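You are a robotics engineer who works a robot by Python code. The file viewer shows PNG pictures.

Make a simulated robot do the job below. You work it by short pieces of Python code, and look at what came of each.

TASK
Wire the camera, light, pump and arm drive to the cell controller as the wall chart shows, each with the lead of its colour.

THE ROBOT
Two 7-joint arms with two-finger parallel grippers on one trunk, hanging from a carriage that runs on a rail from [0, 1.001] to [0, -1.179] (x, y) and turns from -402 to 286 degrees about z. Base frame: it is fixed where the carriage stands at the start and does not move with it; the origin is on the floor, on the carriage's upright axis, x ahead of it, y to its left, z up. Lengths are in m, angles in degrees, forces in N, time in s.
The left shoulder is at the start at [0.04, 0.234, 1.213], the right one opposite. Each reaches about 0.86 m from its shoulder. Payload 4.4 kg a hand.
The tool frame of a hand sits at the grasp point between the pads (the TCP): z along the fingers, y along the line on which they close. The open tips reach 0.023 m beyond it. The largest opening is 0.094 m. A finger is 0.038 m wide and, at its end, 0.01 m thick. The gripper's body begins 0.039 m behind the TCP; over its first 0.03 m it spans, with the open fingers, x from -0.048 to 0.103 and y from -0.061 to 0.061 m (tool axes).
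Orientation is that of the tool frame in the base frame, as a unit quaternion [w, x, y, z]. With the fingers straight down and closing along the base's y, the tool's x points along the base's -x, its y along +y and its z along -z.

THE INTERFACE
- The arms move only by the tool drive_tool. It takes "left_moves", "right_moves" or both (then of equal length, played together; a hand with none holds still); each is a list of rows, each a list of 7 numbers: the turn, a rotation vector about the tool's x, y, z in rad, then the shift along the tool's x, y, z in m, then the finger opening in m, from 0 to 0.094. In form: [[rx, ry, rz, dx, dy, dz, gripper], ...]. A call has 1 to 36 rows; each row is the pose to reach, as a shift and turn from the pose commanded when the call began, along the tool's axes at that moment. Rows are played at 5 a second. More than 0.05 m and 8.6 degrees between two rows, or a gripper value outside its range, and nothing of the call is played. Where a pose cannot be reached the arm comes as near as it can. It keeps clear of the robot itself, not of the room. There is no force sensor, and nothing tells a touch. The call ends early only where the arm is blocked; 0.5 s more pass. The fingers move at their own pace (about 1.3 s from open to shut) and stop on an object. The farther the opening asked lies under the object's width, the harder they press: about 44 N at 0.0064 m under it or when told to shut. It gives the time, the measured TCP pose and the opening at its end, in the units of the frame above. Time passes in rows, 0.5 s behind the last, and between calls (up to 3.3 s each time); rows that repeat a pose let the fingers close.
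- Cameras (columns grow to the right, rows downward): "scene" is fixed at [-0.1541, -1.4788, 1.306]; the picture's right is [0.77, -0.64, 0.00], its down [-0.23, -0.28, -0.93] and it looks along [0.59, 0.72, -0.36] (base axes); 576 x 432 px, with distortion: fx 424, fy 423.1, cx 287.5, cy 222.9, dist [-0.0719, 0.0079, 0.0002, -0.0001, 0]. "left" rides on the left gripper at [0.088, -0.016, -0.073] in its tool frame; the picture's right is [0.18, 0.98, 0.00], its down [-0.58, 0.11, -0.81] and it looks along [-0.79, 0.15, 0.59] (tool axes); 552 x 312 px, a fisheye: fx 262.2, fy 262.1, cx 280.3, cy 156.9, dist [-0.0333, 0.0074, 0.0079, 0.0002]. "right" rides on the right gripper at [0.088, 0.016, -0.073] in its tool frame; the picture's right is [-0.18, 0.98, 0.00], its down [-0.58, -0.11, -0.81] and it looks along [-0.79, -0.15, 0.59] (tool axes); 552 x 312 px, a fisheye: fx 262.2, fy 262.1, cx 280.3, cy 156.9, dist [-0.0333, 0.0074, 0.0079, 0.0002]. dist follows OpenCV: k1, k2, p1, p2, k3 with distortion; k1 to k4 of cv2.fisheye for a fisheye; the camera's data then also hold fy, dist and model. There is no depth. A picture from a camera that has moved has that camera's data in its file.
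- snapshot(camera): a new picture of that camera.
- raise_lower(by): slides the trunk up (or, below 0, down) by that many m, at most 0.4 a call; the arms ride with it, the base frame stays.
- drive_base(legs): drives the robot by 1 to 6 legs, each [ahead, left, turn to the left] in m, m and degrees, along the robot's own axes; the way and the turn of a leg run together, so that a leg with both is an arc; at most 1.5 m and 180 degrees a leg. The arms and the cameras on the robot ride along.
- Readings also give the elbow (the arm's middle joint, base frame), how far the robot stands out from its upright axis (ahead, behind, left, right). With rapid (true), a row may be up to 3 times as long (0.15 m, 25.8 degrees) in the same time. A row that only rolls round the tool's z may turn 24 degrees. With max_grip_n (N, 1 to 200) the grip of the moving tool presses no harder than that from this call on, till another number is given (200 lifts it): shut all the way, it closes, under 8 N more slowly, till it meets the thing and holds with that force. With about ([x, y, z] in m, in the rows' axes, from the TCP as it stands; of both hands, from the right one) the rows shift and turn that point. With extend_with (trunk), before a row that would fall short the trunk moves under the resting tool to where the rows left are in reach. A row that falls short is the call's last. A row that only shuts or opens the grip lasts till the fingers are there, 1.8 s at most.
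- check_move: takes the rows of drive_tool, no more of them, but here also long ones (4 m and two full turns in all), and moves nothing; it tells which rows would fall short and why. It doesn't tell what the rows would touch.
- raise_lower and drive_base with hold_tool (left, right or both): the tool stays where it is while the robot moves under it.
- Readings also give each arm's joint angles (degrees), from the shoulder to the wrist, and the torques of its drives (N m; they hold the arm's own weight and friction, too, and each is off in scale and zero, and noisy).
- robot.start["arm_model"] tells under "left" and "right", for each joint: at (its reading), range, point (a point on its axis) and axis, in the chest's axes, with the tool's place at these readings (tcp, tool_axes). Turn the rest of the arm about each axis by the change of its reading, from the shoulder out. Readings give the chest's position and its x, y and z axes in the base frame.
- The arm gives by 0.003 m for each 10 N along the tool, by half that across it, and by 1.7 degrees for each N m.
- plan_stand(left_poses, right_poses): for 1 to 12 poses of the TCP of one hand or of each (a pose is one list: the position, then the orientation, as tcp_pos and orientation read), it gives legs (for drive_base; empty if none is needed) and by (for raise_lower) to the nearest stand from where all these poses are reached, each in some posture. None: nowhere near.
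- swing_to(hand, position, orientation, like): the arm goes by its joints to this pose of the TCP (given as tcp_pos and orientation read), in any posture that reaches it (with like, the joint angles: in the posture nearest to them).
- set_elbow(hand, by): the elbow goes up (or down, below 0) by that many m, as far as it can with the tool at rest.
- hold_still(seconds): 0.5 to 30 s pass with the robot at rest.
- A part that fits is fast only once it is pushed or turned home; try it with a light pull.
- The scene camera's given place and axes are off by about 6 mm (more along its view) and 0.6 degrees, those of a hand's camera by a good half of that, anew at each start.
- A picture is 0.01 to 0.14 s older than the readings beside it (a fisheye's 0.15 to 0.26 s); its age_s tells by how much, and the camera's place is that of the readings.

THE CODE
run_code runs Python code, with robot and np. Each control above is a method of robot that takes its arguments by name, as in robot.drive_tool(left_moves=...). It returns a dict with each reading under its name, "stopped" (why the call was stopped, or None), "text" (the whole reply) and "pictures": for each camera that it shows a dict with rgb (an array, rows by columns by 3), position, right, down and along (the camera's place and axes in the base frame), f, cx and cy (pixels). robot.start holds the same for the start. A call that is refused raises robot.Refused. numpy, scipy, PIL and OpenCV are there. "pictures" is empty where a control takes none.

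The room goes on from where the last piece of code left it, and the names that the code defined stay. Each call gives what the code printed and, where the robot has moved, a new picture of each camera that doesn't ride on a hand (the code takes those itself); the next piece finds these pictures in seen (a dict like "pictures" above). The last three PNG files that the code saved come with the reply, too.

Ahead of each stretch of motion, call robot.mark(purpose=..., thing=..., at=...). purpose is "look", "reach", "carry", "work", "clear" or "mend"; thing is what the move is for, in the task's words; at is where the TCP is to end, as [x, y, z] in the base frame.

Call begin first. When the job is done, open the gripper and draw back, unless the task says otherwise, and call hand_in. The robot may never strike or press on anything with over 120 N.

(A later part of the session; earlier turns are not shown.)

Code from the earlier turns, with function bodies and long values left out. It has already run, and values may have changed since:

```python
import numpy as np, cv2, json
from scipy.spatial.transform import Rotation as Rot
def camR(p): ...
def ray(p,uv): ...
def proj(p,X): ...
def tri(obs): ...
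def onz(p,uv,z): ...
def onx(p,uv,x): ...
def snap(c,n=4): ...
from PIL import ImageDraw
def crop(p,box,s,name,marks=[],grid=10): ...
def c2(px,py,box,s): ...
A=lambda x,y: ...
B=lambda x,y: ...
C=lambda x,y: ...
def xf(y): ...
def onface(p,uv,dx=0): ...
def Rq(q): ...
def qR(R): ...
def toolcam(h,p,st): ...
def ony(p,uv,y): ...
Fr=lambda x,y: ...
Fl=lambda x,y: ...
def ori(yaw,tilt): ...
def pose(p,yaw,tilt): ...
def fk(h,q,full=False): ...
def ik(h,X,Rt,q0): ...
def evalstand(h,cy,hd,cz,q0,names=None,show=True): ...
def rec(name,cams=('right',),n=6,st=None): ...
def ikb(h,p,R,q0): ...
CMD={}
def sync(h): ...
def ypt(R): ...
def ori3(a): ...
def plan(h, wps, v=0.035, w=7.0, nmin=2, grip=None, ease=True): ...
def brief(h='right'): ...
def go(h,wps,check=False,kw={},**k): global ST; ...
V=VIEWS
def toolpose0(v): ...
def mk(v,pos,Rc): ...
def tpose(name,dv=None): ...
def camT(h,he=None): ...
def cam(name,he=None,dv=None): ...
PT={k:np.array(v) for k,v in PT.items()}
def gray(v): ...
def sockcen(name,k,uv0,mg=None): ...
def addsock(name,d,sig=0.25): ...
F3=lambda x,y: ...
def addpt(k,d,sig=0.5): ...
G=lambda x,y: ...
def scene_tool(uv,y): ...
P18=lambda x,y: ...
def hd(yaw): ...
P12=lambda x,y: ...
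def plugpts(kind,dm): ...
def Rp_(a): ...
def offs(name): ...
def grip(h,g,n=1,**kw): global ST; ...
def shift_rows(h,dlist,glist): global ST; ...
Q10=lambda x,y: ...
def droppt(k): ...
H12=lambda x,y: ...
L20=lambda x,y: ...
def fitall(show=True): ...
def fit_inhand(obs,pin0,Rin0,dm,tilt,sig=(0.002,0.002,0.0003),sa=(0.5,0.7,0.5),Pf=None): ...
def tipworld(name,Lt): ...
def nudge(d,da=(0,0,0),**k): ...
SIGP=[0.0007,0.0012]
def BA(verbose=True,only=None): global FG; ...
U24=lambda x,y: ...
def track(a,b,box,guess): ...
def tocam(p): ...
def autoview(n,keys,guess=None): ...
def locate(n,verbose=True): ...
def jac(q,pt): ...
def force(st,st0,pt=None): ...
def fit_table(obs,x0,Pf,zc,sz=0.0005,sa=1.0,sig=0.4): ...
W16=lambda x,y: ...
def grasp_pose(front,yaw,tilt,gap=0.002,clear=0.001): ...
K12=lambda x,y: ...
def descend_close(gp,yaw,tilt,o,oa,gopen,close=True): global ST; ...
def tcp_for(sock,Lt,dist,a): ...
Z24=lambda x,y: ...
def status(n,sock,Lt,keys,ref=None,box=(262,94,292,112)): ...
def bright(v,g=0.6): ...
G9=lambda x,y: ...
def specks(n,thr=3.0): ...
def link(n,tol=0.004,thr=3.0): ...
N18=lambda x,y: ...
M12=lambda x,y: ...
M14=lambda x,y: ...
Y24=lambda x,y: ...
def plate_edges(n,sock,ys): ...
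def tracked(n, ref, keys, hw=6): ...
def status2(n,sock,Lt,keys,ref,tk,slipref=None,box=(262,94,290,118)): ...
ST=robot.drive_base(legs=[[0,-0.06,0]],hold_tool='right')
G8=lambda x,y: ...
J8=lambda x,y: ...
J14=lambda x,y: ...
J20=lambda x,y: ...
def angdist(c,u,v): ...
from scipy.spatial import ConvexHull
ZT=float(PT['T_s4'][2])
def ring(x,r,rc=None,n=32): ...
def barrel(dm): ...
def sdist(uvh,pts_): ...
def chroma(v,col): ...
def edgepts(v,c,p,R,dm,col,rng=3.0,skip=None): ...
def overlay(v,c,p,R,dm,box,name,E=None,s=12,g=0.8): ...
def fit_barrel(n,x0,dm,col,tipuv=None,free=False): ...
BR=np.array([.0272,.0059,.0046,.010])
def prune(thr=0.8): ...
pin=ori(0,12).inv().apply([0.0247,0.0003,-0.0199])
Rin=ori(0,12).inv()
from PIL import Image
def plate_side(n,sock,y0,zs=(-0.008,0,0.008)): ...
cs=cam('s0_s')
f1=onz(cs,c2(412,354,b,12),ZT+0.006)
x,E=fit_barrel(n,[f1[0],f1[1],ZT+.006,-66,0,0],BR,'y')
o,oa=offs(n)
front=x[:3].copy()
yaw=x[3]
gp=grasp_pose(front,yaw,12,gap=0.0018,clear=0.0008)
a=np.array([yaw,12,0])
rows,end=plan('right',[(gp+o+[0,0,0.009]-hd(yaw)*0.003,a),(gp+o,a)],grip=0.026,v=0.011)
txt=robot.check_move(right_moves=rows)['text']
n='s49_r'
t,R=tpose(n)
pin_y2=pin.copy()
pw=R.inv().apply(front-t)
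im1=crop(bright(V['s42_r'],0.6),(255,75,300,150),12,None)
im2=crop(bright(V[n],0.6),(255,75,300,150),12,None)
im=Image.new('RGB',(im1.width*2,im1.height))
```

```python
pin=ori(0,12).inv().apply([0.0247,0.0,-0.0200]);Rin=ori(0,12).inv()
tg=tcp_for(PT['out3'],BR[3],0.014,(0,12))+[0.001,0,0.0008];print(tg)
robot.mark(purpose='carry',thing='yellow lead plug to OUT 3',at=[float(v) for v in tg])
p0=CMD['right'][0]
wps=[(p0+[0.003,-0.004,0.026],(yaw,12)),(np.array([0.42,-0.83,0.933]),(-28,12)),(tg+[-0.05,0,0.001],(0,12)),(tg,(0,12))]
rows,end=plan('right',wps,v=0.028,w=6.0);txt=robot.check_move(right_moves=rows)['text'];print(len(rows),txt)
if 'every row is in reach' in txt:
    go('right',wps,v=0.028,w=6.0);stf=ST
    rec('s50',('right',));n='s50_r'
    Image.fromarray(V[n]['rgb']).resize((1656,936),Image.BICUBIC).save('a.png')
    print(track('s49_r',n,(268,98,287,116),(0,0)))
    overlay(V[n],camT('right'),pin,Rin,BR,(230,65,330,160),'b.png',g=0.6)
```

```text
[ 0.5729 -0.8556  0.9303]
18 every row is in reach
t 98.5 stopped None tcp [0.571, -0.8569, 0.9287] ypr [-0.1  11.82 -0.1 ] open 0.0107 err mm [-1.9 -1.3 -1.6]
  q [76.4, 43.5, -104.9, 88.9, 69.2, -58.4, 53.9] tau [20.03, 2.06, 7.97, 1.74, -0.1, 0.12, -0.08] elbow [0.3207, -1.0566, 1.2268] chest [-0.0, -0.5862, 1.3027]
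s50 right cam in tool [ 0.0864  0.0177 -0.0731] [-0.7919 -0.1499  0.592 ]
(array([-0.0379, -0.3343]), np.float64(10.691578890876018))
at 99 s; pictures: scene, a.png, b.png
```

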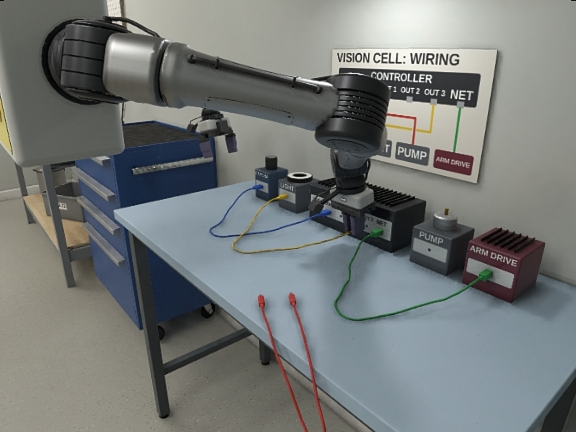

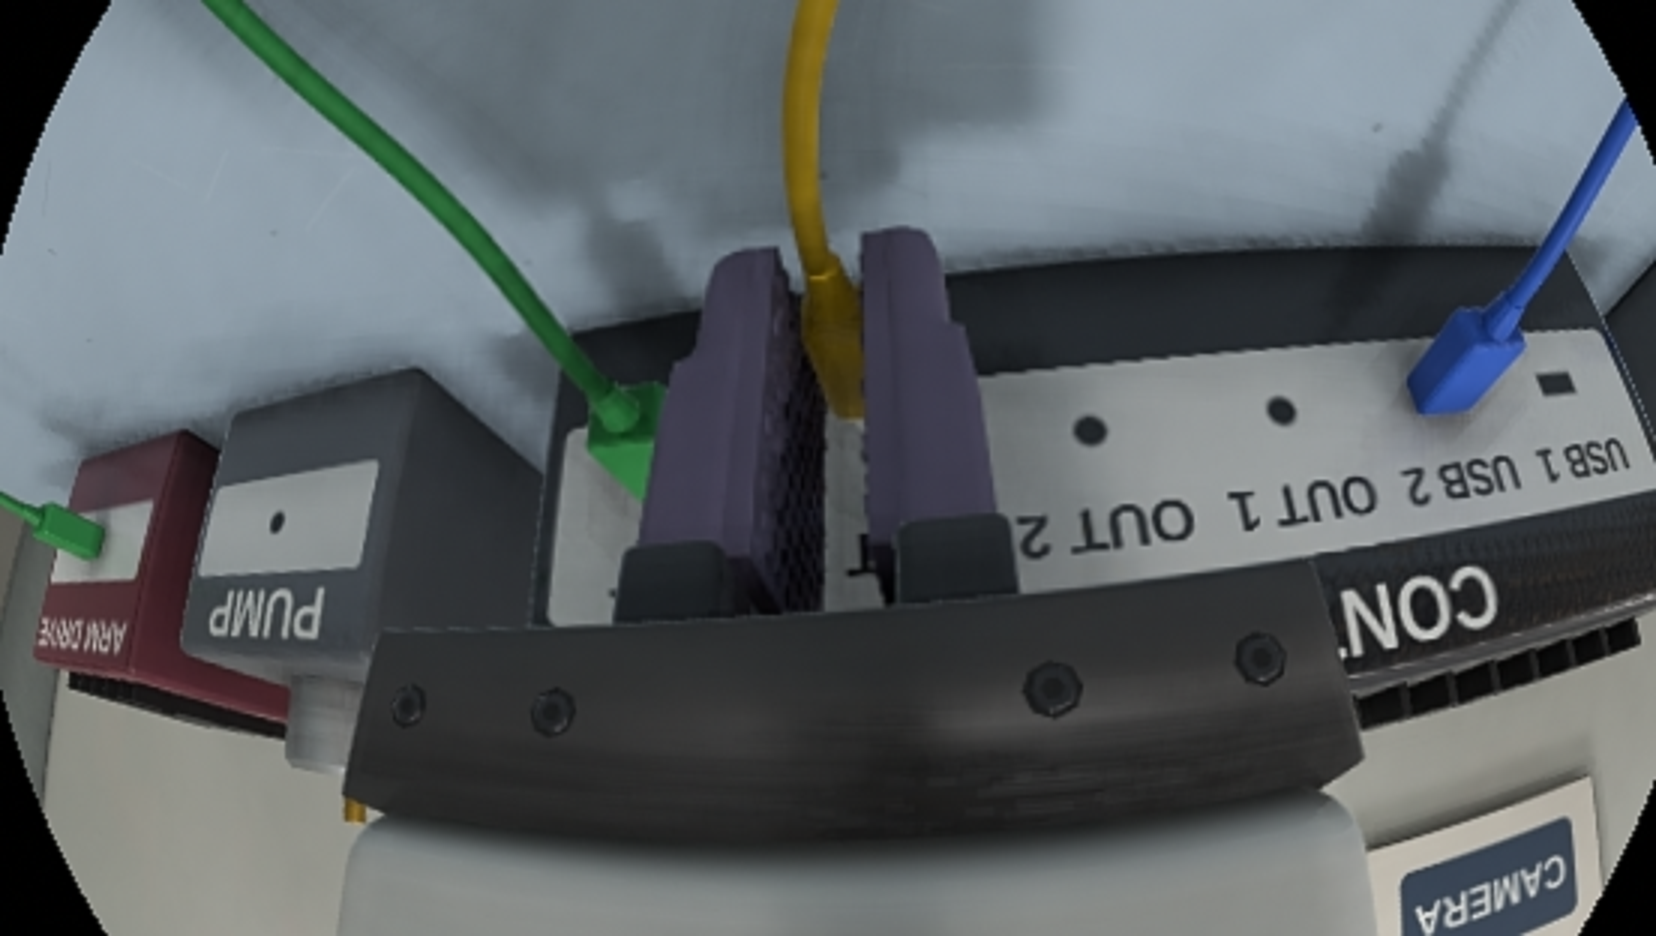

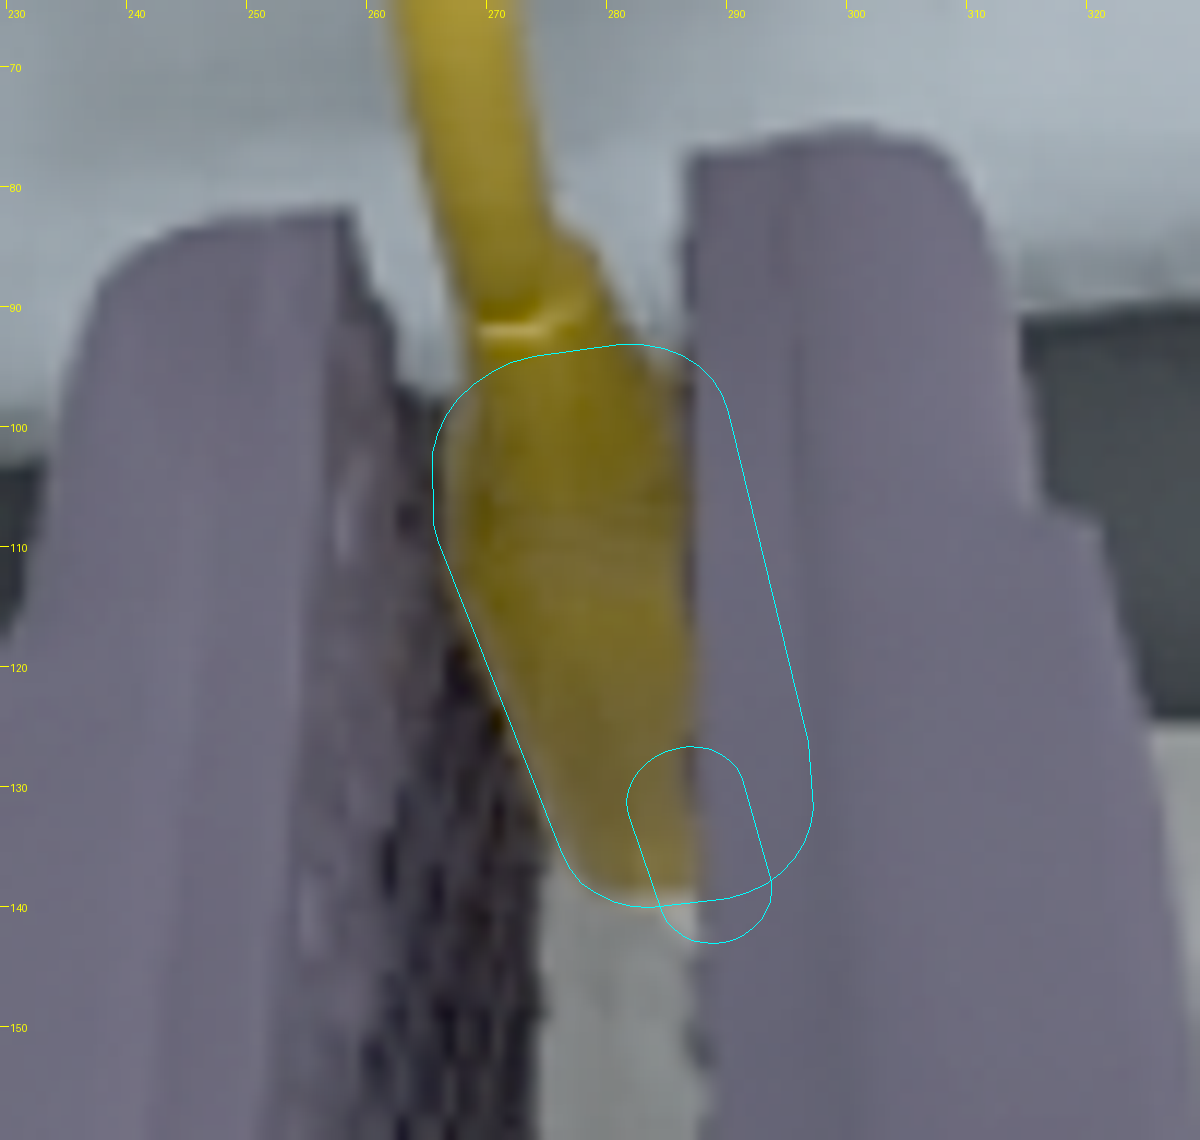

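```python
n='s50_r'
pin=ori(0,12).inv().apply([0.0245,0.0,-0.02025])
addsock(n,{'out1':F3(1281,410),'out2':F3(1090,430),'usb1':F3(1555,383),'pump':F3(277,522)})
link(n);SIGP[0]=0.0012;locate(n);SIGP[0]=0.0007
tip,ang=tipworld(n,BR[3]);d=(PT['out3']-tip);print(d*1000,ang)
def colprof(n,x0,x1,y0,y1):
    a=V[n]['rgb'][y0:y1,x0:x1].astype(float).mean(1);return np.round(a[:,0]-a[:,2]).astype(int),np.round(a[:,2]).astype(int)
for m in ['s42_r','s44_r','s46_r','s49_r','s50_r']: print(m,*colprof(m,281,286,135,144))
```

```text
s50_r 6 specks 4 linked
s50_r dv [-0.1  0.8  0. ] [ 0.01 -0.   -0.01] res [-0.1  0.1  0.6  0.2 -0.4  0.1 -0.4 -0.1 -0.  -0.4 -0.3 -0.9  0.   0.5  0.7  0.1] +- [0.2 0.2 0.1]
[14.4536 -0.1459  0.8727] [-0.216   0.1613 -0.069 ]
s42_r [64 74 81 79 63 36 11 -2 -5] [23 27 31 37 55 75 72 81 85]
s44_r [64 72 81 82 70 45 19  4  0] [20 21 26 34 49 54 19 28 33]
s46_r [68 77 85 85 72 47 22  7  4] [18 20 27 34 47 50 16 25 29]
s49_r [118 121 118 106  74  31  -5 -22 -26] [ 24  24  26  37  73 118 147 162 166]
s50_r [48 49 49 43 31 15  3 -3 -4] [23 25 24 28 55 83 84 85 86]
at 99 s; pictures: none, as the robot has not moved
```

```python
pin=ori(0,12).inv().apply([0.0247,0.0,-0.0201])
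robot.mark(purpose='work',thing='yellow lead plug into OUT 3',at=[0.594,-0.8557,0.9305])
dy,dz=-0.00015,0.0008
shift_rows('right',[[0.004,dy,dz],[0.009,dy,dz],[0.0135,dy,dz],[0.0165,dy,dz],[0.0195,dy,dz],[0.022,dy,dz]],[0]*6)
force(ST,stf)
d=status('s51','out3',BR[3],['out1','out2','pump'],'s50_r')
crop(bright(V['s51_r'],0.8),(180,55,400,205),6,'a.png')
```

```text
t 99.9 stopped None tcp [0.5886, -0.8559, 0.9306] ypr [-0.22 11.48 -0.09] open 0.0107 err mm [-6.3 -0.1 -0.5]
  q [77.9, 41.2, -105.9, 84.5, 72.7, -58.0, 50.9] tau [22.34, 1.74, 8.86, -1.89, -1.11, 1.08, -0.14] elbow [0.332, -1.0454, 1.2271] chest [-0.0016, -0.5862, 1.2997]
force on the thing [11.  -0.8 -4.3] resid [ 0.54 -0.45 -0.17 -0.66  0.19 -0.01 -0.08]
s51 right cam in tool [ 0.0861  0.0169 -0.072 ] [-0.7926 -0.149   0.5912]
s51_r dv [-0.1  0.3 -0.6] [-0.02  0.    0.01] res [ 0.  -0.1 -0.  -0.1  0.1  0.2] +- [0.2 0.2 0.2]
socket - tip mm [-3.53 -0.22  0.13] plug angles [-0.25  0.48 -0.15]
slip px (array([0.0494, 0.0935]), np.float64(11.754717649486944))
at 100 s; pictures: scene, a.png
```

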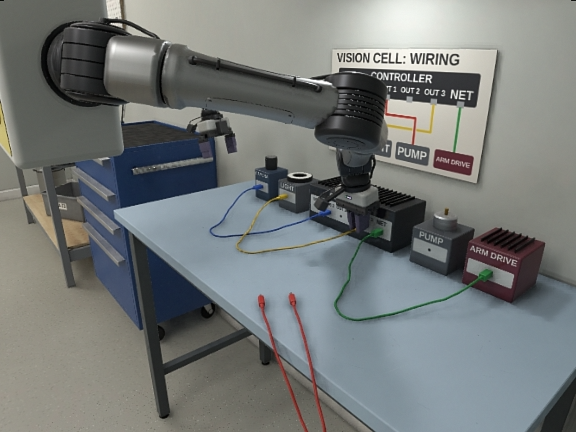

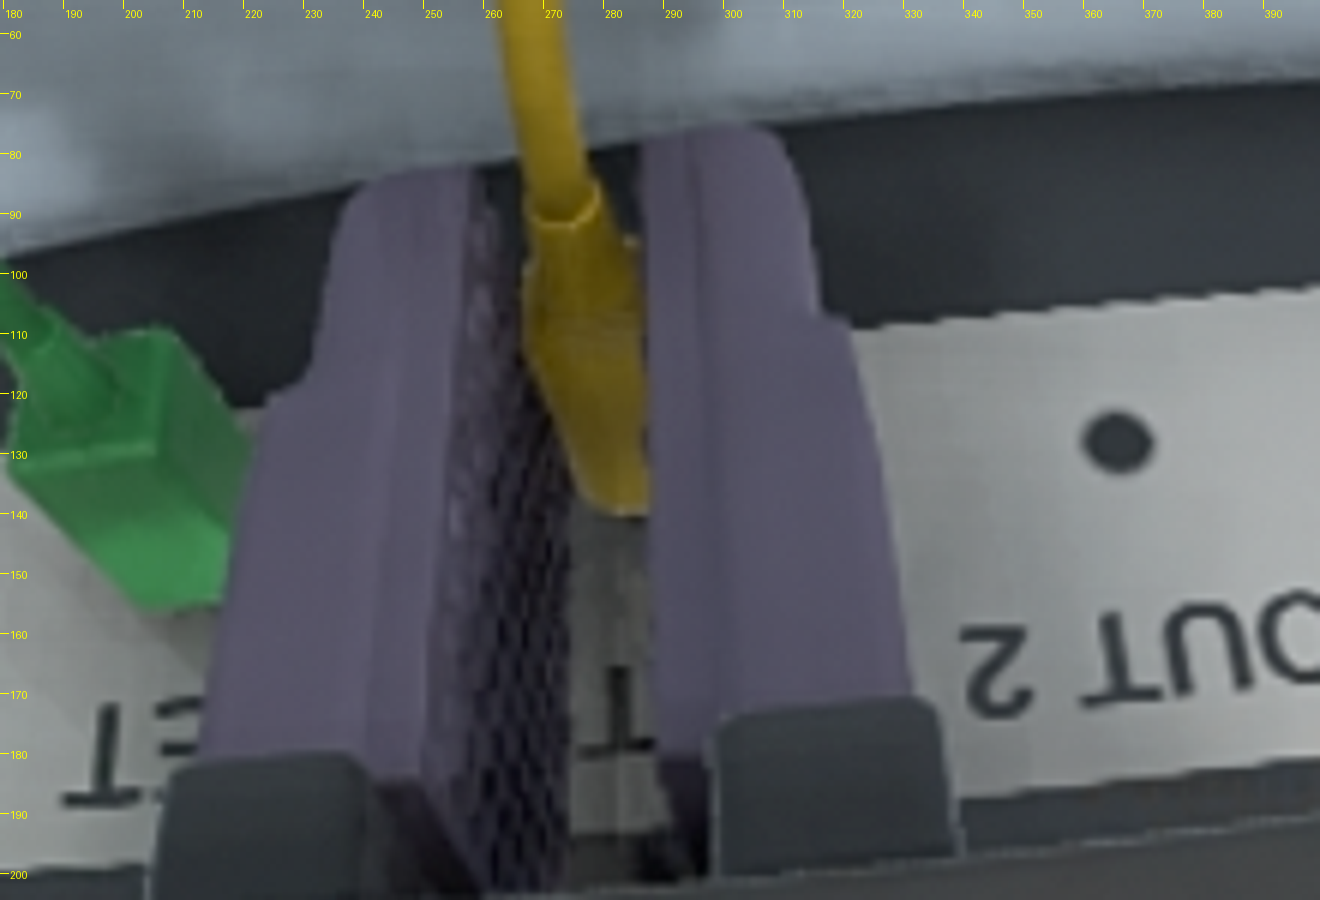

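```python
shift_rows('right',[[0.0035,0,0],[0.007,0,0],[0.010,0,0],[0.0125,0,0]],[0]*4)
force(ST,stf)
d=status('s52','out3',BR[3],['out1','out2','pump'],'s50_r')
```

```text
t 101.0 stopped None tcp [0.593, -0.8557, 0.9307] ypr [ 0.02 10.78 -0.23] open 0.0107 err mm [-14.4   0.1  -0.4]
  q [77.8, 40.3, -105.3, 82.5, 74.0, -58.5, 49.0] tau [24.84, 1.04, 10.02, -5.52, -2.92, 3.24, -0.1] elbow [0.3347, -1.0377, 1.2303] chest [-0.0036, -0.5861, 1.3]
force on the thing [ 29.7   0.2 -12.9] resid [ 0.81  0.14 -0.73 -0.27  0.14  0.07 -0.02]
s52 right cam in tool [ 0.0878  0.0175 -0.0723] [-0.7934 -0.1474  0.5905]
s52_r dv [ 1.6 -0.6 -0.3] [ 0.04 -0.   -0.04] res [-0.4  0.3  0.4  0.  -0.2 -0.5] +- [0.2 0.2 0.2]
socket - tip mm [-8.51 -0.04  0.13] plug angles [-0.05  1.15 -0.19]
slip px (array([0.0671, 0.2865]), np.float64(12.113388258597375))
at 101 s; pictures: scene
```

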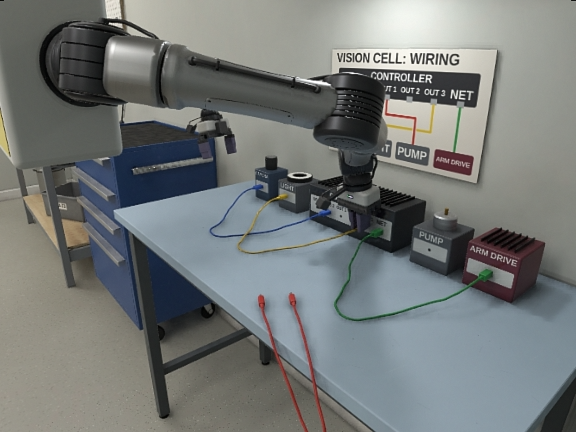

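```python
shift_rows('right',[[-0.006,0,0],[-0.0115,0,0],[-0.0152,0,0]],[0]*3)
force(ST,stf)
d=status('s53','out3',BR[3],['out1','out2','pump'],'s50_r')
rec('s53',('scene',))
crop(V['s53_s'],(240,280,360,432),7,'a.png')
```

```text
t 101.9 stopped None tcp [0.5925, -0.8557, 0.9302] ypr [ 0.   11.82  0.  ] open 0.0107 err mm [ 0.3  0.1 -0.9]
  q [77.4, 41.3, -105.3, 84.3, 72.1, -58.0, 50.7] tau [20.19, 2.69, 7.65, 2.76, 0.47, -0.2, -0.12] elbow [0.3316, -1.0438, 1.2273] chest [0.0002, -0.5857, 1.2991]
force on the thing [-4.7  0.1  2.9] resid [ 0.29  0.54 -0.22 -0.18  0.12  0.08 -0.04]
s53 right cam in tool [ 0.0875  0.0168 -0.072 ] [-0.7919 -0.1521  0.5915]
s53_r dv [ 1.7 -0.  -0.2] [-0.06 -0.    0.03] res [-0.1 -0.3  0.1 -0.2  0.2  0.7] +- [0.2 0.2 0.2]
socket - tip mm [-8.59 -0.1   0.08] plug angles [-0.06  0.16 -0.14]
slip px (array([0.0644, 0.2615]), np.float64(12.10664547651353))
at 102 s; pictures: scene, a.png
```

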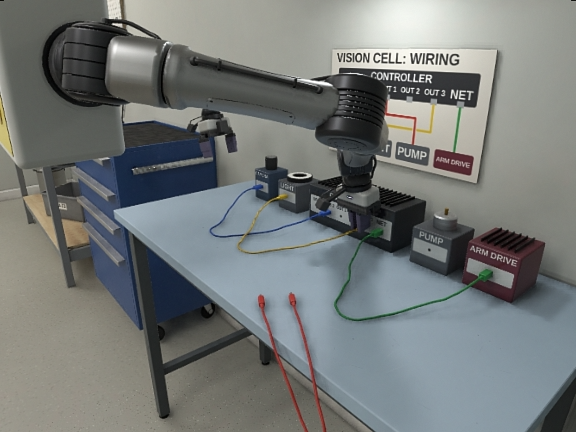

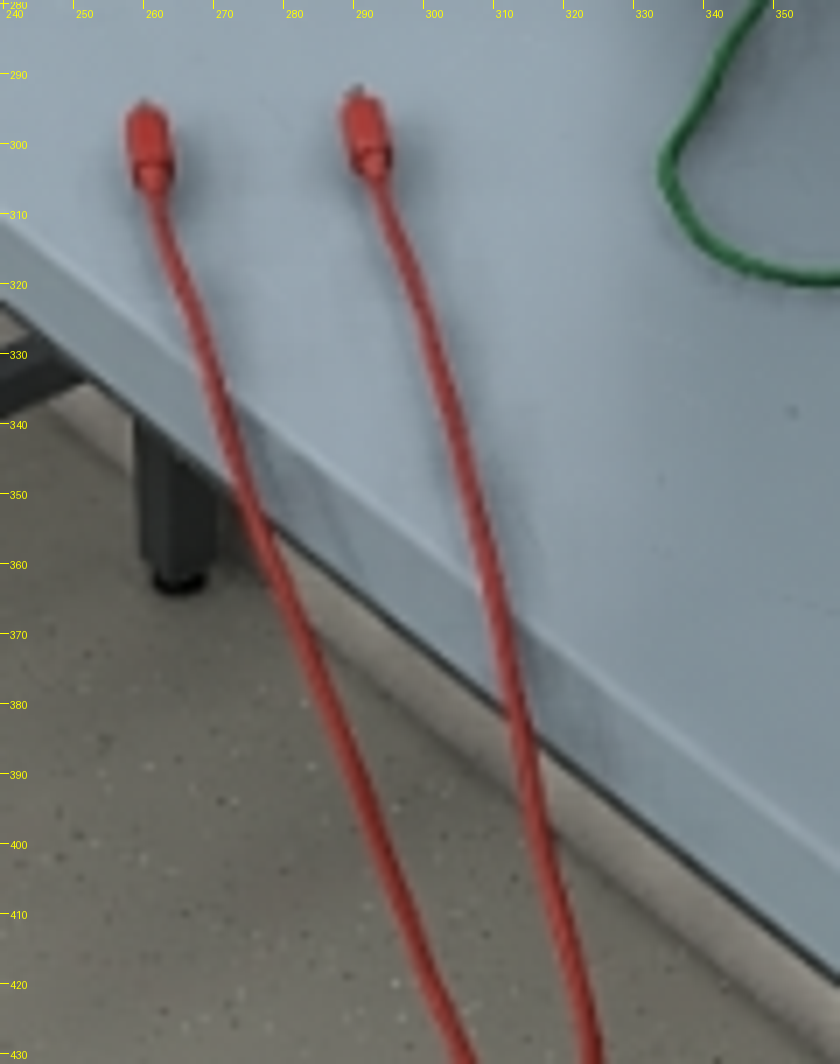

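```python
robot.mark(purpose='clear',thing='yellow lead plug in OUT 3',at=[0.593,-0.856,0.931])
grip('right',0.026)
rec('s54',('right',));n='s54_r';autoview(n,['out1','out2','pump']);SIGP[0]=0.0015;locate(n);SIGP[0]=0.0007
overlay(V[n],cam(n),PT['out3'],Rot.identity(),BR,(230,65,330,165),'a.png',s=10)
# red plugs in the scene picture
b=(220,235)
for nm,fr,re,ca in [('r1',(490,742),(502,835),(512,905)),('r2',(857,728),(878,820),(900,885))]:
    f_=onz(cs,c2(*fr,b,12),ZT+.006);r_=onz(cs,c2(*re,b,12),ZT+.006);print(nm,f_,r_,np.degrees(np.arctan2(*(f_-r_)[[1,0]])))
im=crop(bright(V['s53_s'],0.8),(250,285,302,315),24,None);dr=ImageDraw.Draw(im)
for fr,yw in [((0.304,-0.940),57),((0.253,-0.907),57)]:
    for part in barrel(BR)[:2]:
        uv=proj(cs,np.r_[fr,ZT+.006]+Rp_([yw,0,0]).apply(part));poly=(uv[ConvexHull(uv).vertices]-[250,285]+.5)*24;dr.line([tuple(x) for x in poly]+[tuple(poly[0])],fill=(0,255,255))
im.save('b.png')
p0=CMD['right'][0]
for fr,yw in [((0.304,-0.940,0),57),((0.253,-0.907,0),57)]:
    gp=grasp_pose(fr,yw,12,gap=0.0018,clear=0.0008);pre=gp-hd(yw)*0.016+[0,0,0.028]
    wps=[(p0+[-0.014,0,0.03],(0,12)),(np.array([0.44,-0.91,0.968]),(26,12)),(pre,(yw,12)),(gp,(yw,12))]
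    go('right',wps,v=0.03,w=6.5,grip=0.026,check=True)
print(robot.start['arm_model']['right']['range'])
```

```text
t 102.8 stopped None tcp [0.5918, -0.8569, 0.9309] ypr [-0.22 11.82 -0.09] open 0.0255 err mm [-0.4 -1.1 -0.2]
  q [77.4, 41.4, -105.2, 84.5, 72.2, -57.9, 50.7] tau [20.49, 1.9, 7.69, 1.03, 0.11, 0.09, -0.17] elbow [0.3298, -1.048, 1.2259] chest [-0.0001, -0.5857, 1.2993]
s54 right cam in tool [ 0.0879  0.0189 -0.0723] [-0.7924 -0.146   0.5923]
s54_r dv [-0.1 -0.8 -1.2] [ 0.    0.   -0.01] res [-0.2  0.1  0.1 -0.1 -0.1 -0.1] +- [0.2 0.2 0.2]
r1 [ 0.2548 -0.905   0.8672] [ 0.2398 -0.9289  0.8672] 57.91264460058635
r2 [ 0.3043 -0.9393  0.8672] [ 0.289  -0.963   0.8672] 57.08562541992469
16 rows; every row is in reach
18 rows; every row is in reach
[[-66.0, 170.0], [-23.0, 147.0], [-147.0, 147.0], [2.0, 144.0], [-164.0, 164.0], [-115.0, 115.0], [-172.0, 172.0]]
at 103 s; pictures: scene, a.png, b.png
```

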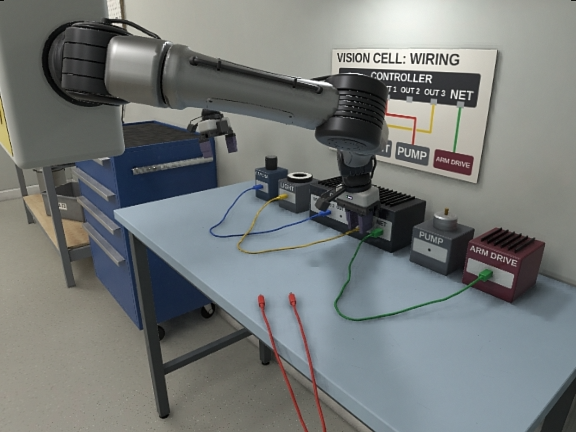

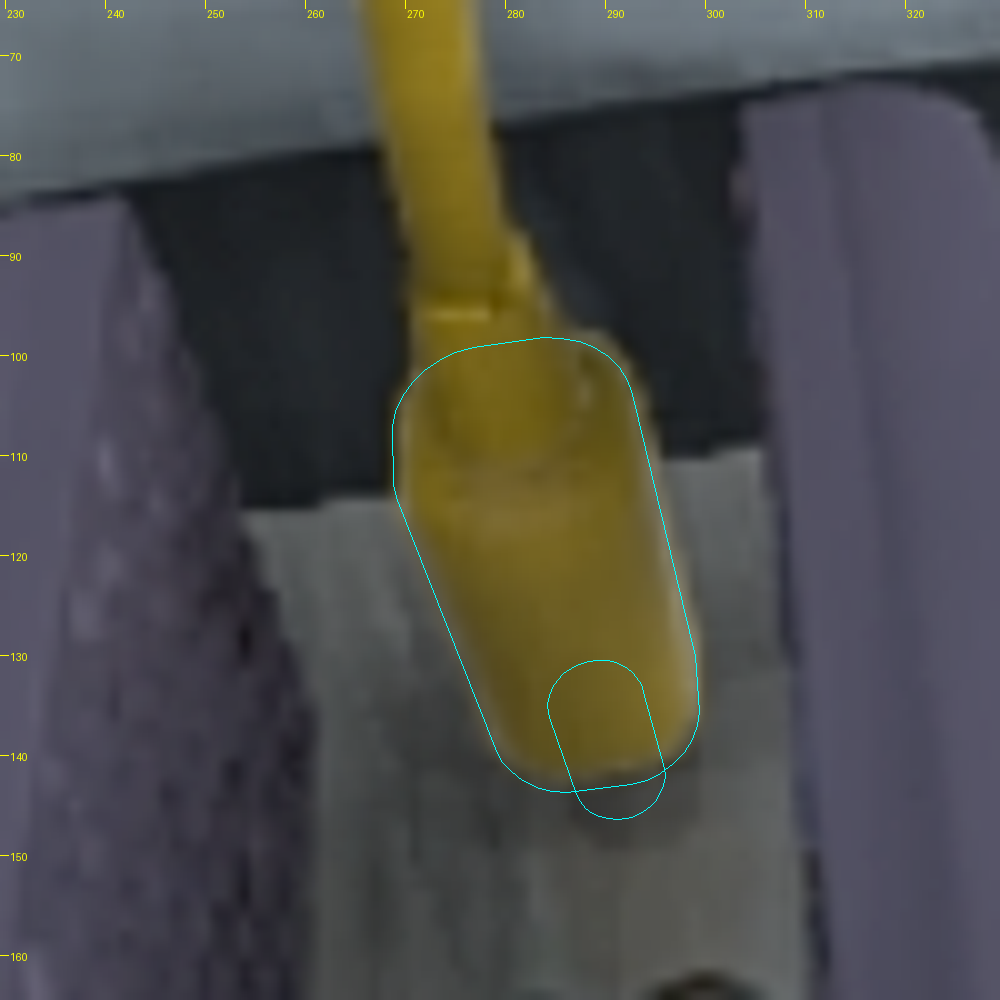

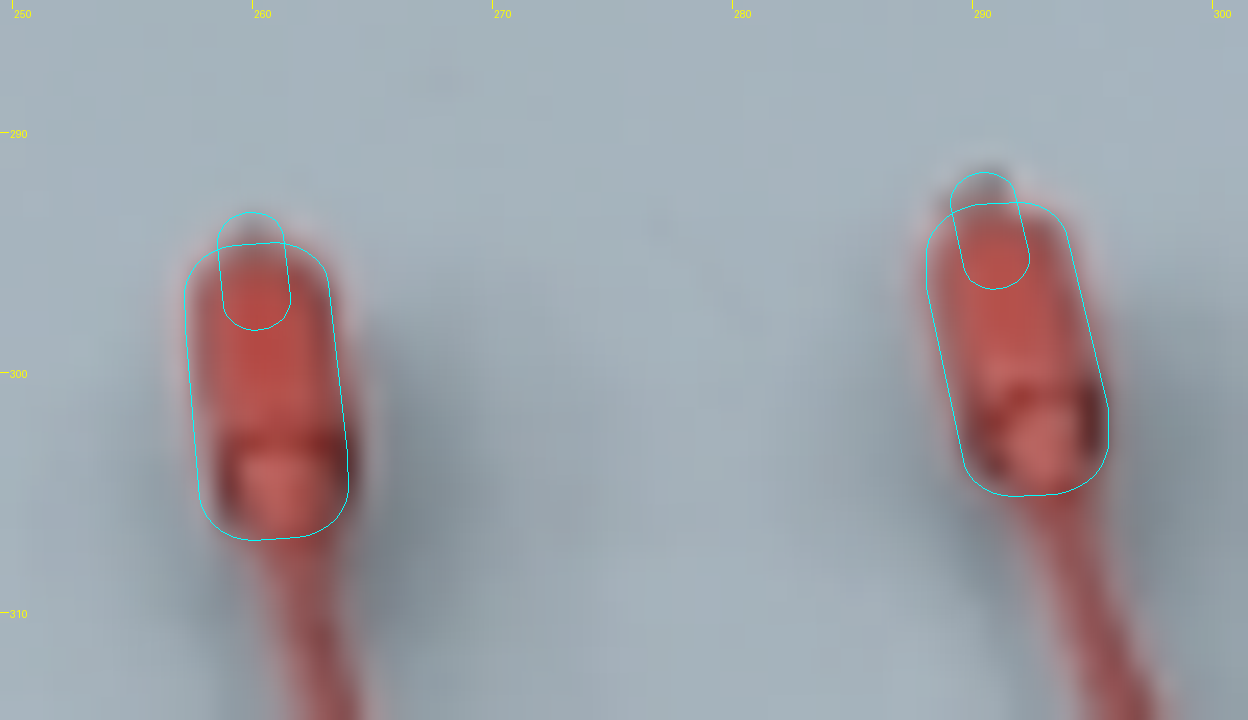

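```python
yaw=57;f2=np.array([0.304,-0.940,ZT+.006])
gp=grasp_pose(f2,yaw,12,gap=0.0018,clear=0.0008);pre=gp-hd(yaw)*0.016+[0,0,0.028]
robot.mark(purpose='reach',thing='red lead, first plug',at=[float(x) for x in gp])
wps=[(p0+[-0.014,0,0.03],(0,12)),(np.array([0.44,-0.91,0.968]),(26,12)),(pre,(yaw,12))]
go('right',wps,v=0.03,w=6.5,grip=0.032)
rec('s55',('right',))
Image.fromarray(V['s55_r']['rgb']).resize((1656,936),Image.BICUBIC).save('a.png')
```

```text
t 106.3 stopped None tcp [0.2802, -0.975, 0.9157] ypr [57.03 11.97  0.16] open 0.0316 err mm [-1.7 -0.9  0.4]
  q [71.0, 86.0, -117.8, 127.2, 58.0, -43.5, -6.1] tau [6.23, 5.36, 5.19, 3.76, 0.07, 0.17, -0.08] elbow [0.0847, -1.1903, 1.2734] chest [-0.0005, -0.5861, 1.3046]
s55 right cam in tool [ 0.0865  0.0152 -0.0714] [-0.793  -0.1458  0.5916]
at 106 s; pictures: scene, a.png
```

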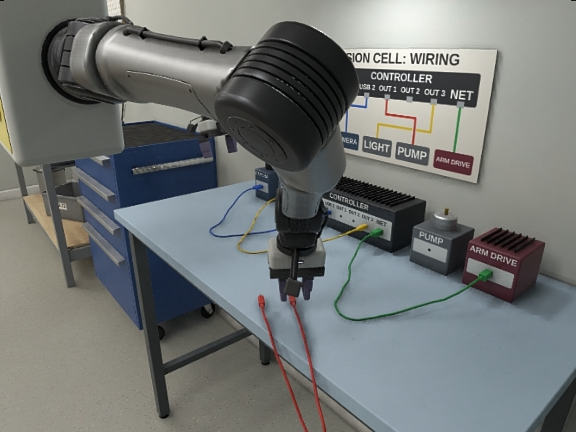

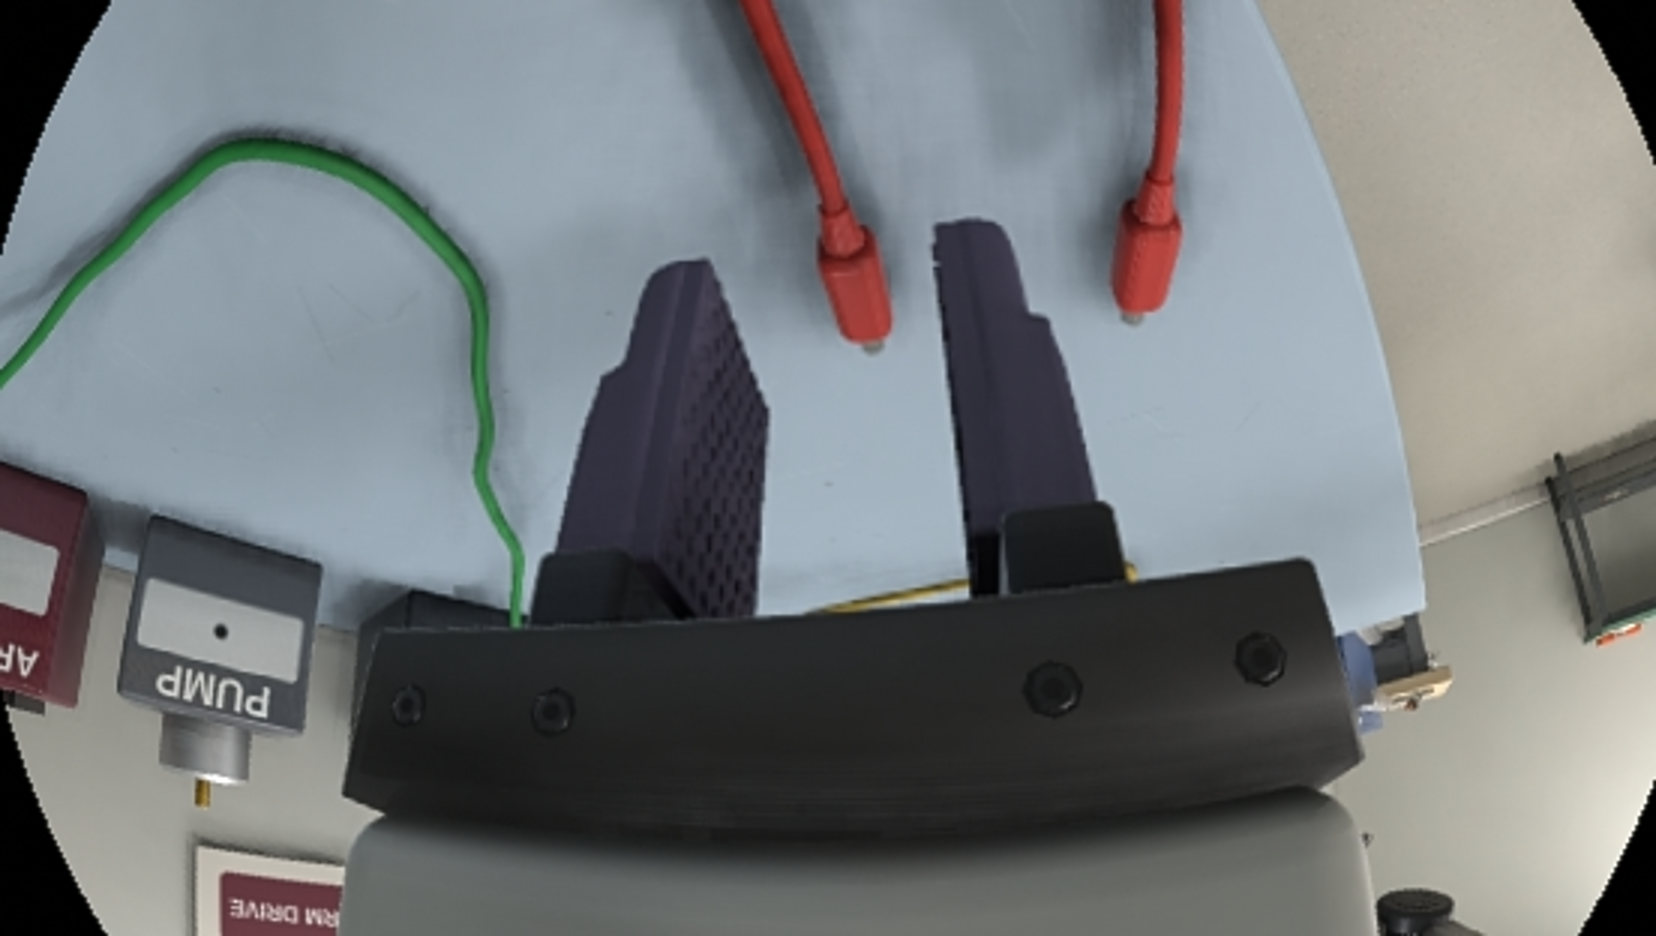

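```python
n='s55_r'
addsock(n,{'pump':F3(221,631)})
addpt('pumpBL',{n:F3(322,564)},0.8);addpt('pumpBR',{n:F3(151,515)},0.8)
link(n);locate(n)
x,E=fit_barrel(n,[f2[0],f2[1],ZT+.006,59,0,0],BR,'r')
overlay(V[n],cam(n),x[:3],Rp_(x[3:6]),BR,(255,55,320,130),'a.png',E=E,s=14)
x1,E1=fit_barrel(n,[0.253,-0.907,ZT+.006,57,0,0],BR,'r')
overlay(V[n],cam(n),x1[:3],Rp_(x1[3:6]),BR,(350,45,415,120),'b.png',E=E1,s=14)
o,oa=offs(n);print(o,oa)
```

```text
s55_r 9 specks 2 linked
s55_r dv [-0.6  1.2  0. ] [0.   0.   0.06] res [ 0.5  0.1  0.1  0.1  0.4  0.2 -0.3 -0.2  0.7  0. ] +- [0.4 0.4 0.3]
pose [ 0.3027 -0.9385  0.8672 57.1897  0.4184 -0.6483] dims [0.0272 0.0059 0.0046 0.01  ] rms px 0.3088073412643268 57
pose [ 0.2511 -0.9059  0.8673 60.1618  4.0796 -1.3911] dims [0.0272 0.0059 0.0046 0.01  ] rms px 0.22389560869112393 55
[ 0.0015 -0.0008  0.0002] [-0.1494 -0.0098 -0.1743]
at 106 s; pictures: a.png, b.png
```

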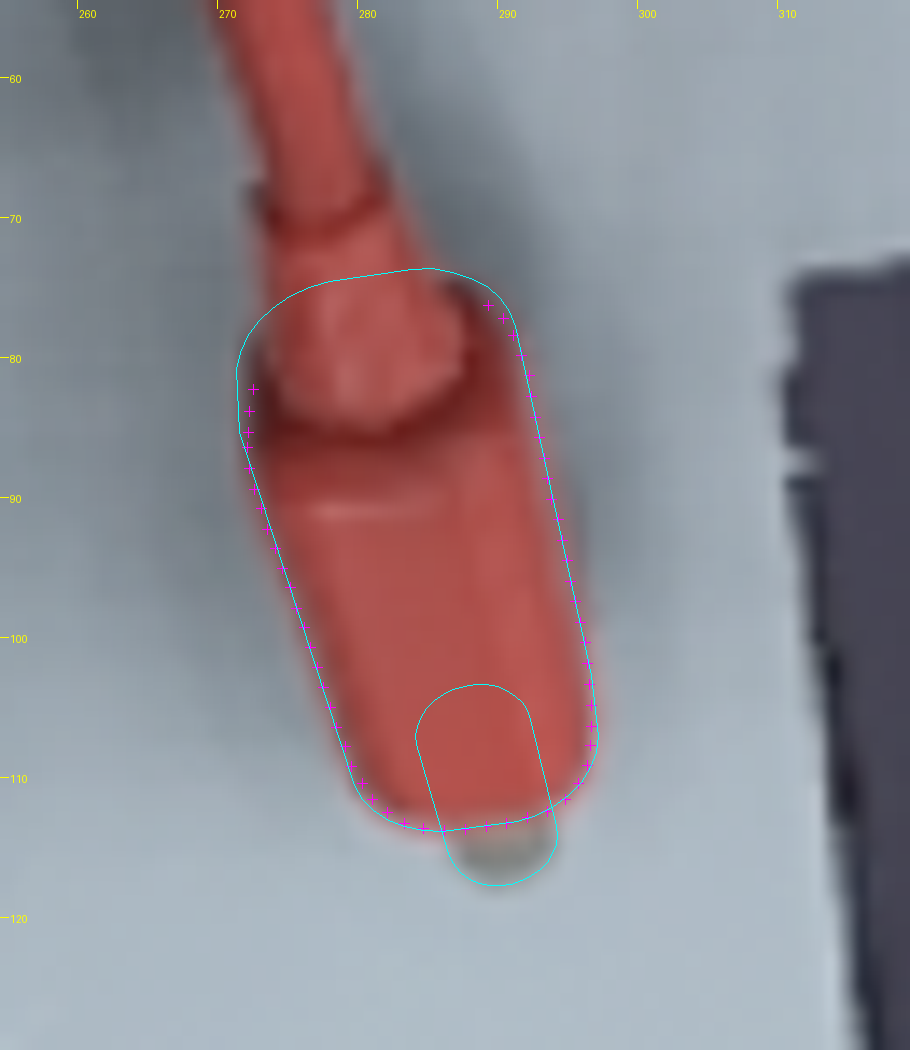

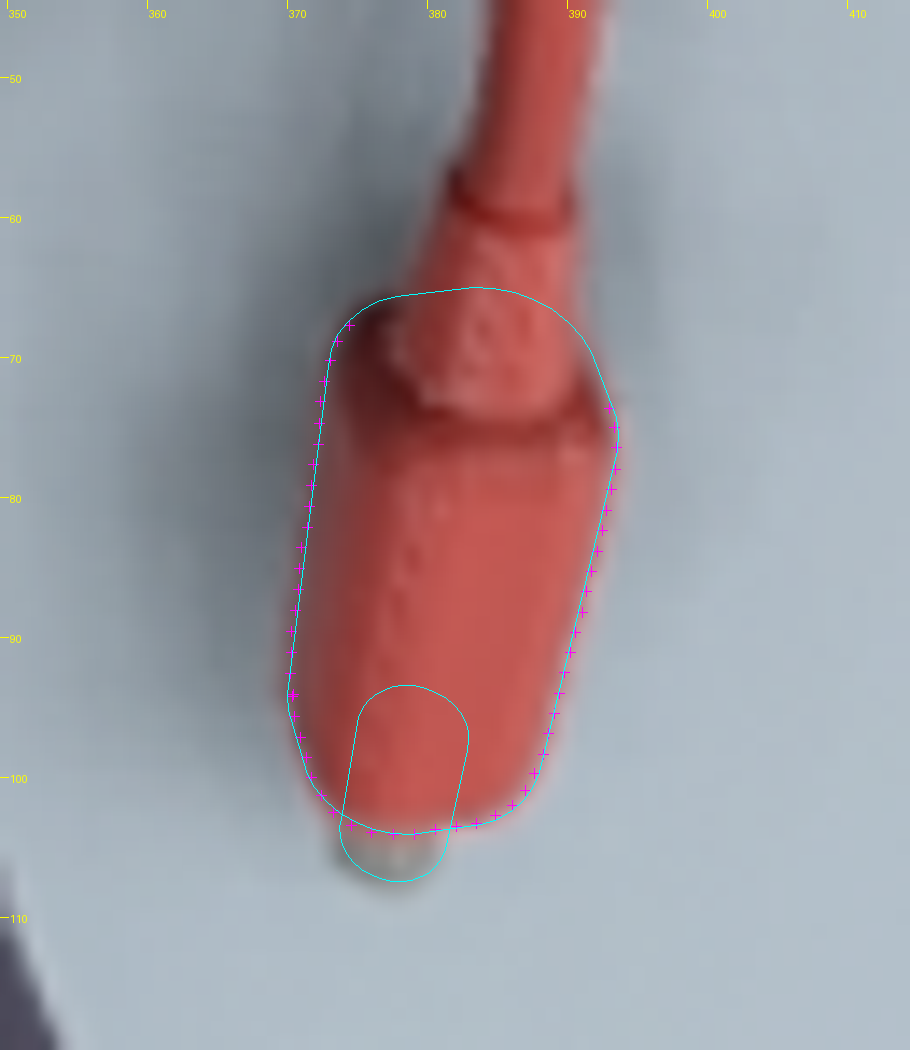

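```python
front=x[:3].copy();yaw=x[3];front[2]=ZT+0.0059
gp=grasp_pose(front,yaw,12,gap=0.0018,clear=0.0008)
descend_close(gp,yaw,12,o*0.9+[0,0,0.0002],oa,0.026)
rec('s56',('right',));n='s56_r'
Image.fromarray(V[n]['rgb']).resize((1656,936),Image.BICUBIC).save('a.png')
overlay(V[n],camT('right'),pin,Rin,BR,(230,65,330,160),'b.png',g=0.6)
```

```text
t 108.4 stopped None tcp [0.2891, -0.9593, 0.8865] ypr [57.03 11.97  0.16] open 0.0106 err mm [-1.6  0.6 -1.2]
  q [67.8, 80.4, -118.2, 124.1, 53.4, -41.1, -0.2] tau [7.44, 6.12, 5.09, 3.93, 0.15, 0.19, -0.12] elbow [0.1163, -1.1852, 1.2556] chest [-0.0005, -0.586, 1.3046]
s56 right cam in tool [ 0.0872  0.0156 -0.0739] [-0.7934 -0.1462  0.5907]
at 108 s; pictures: scene, a.png, b.png
```

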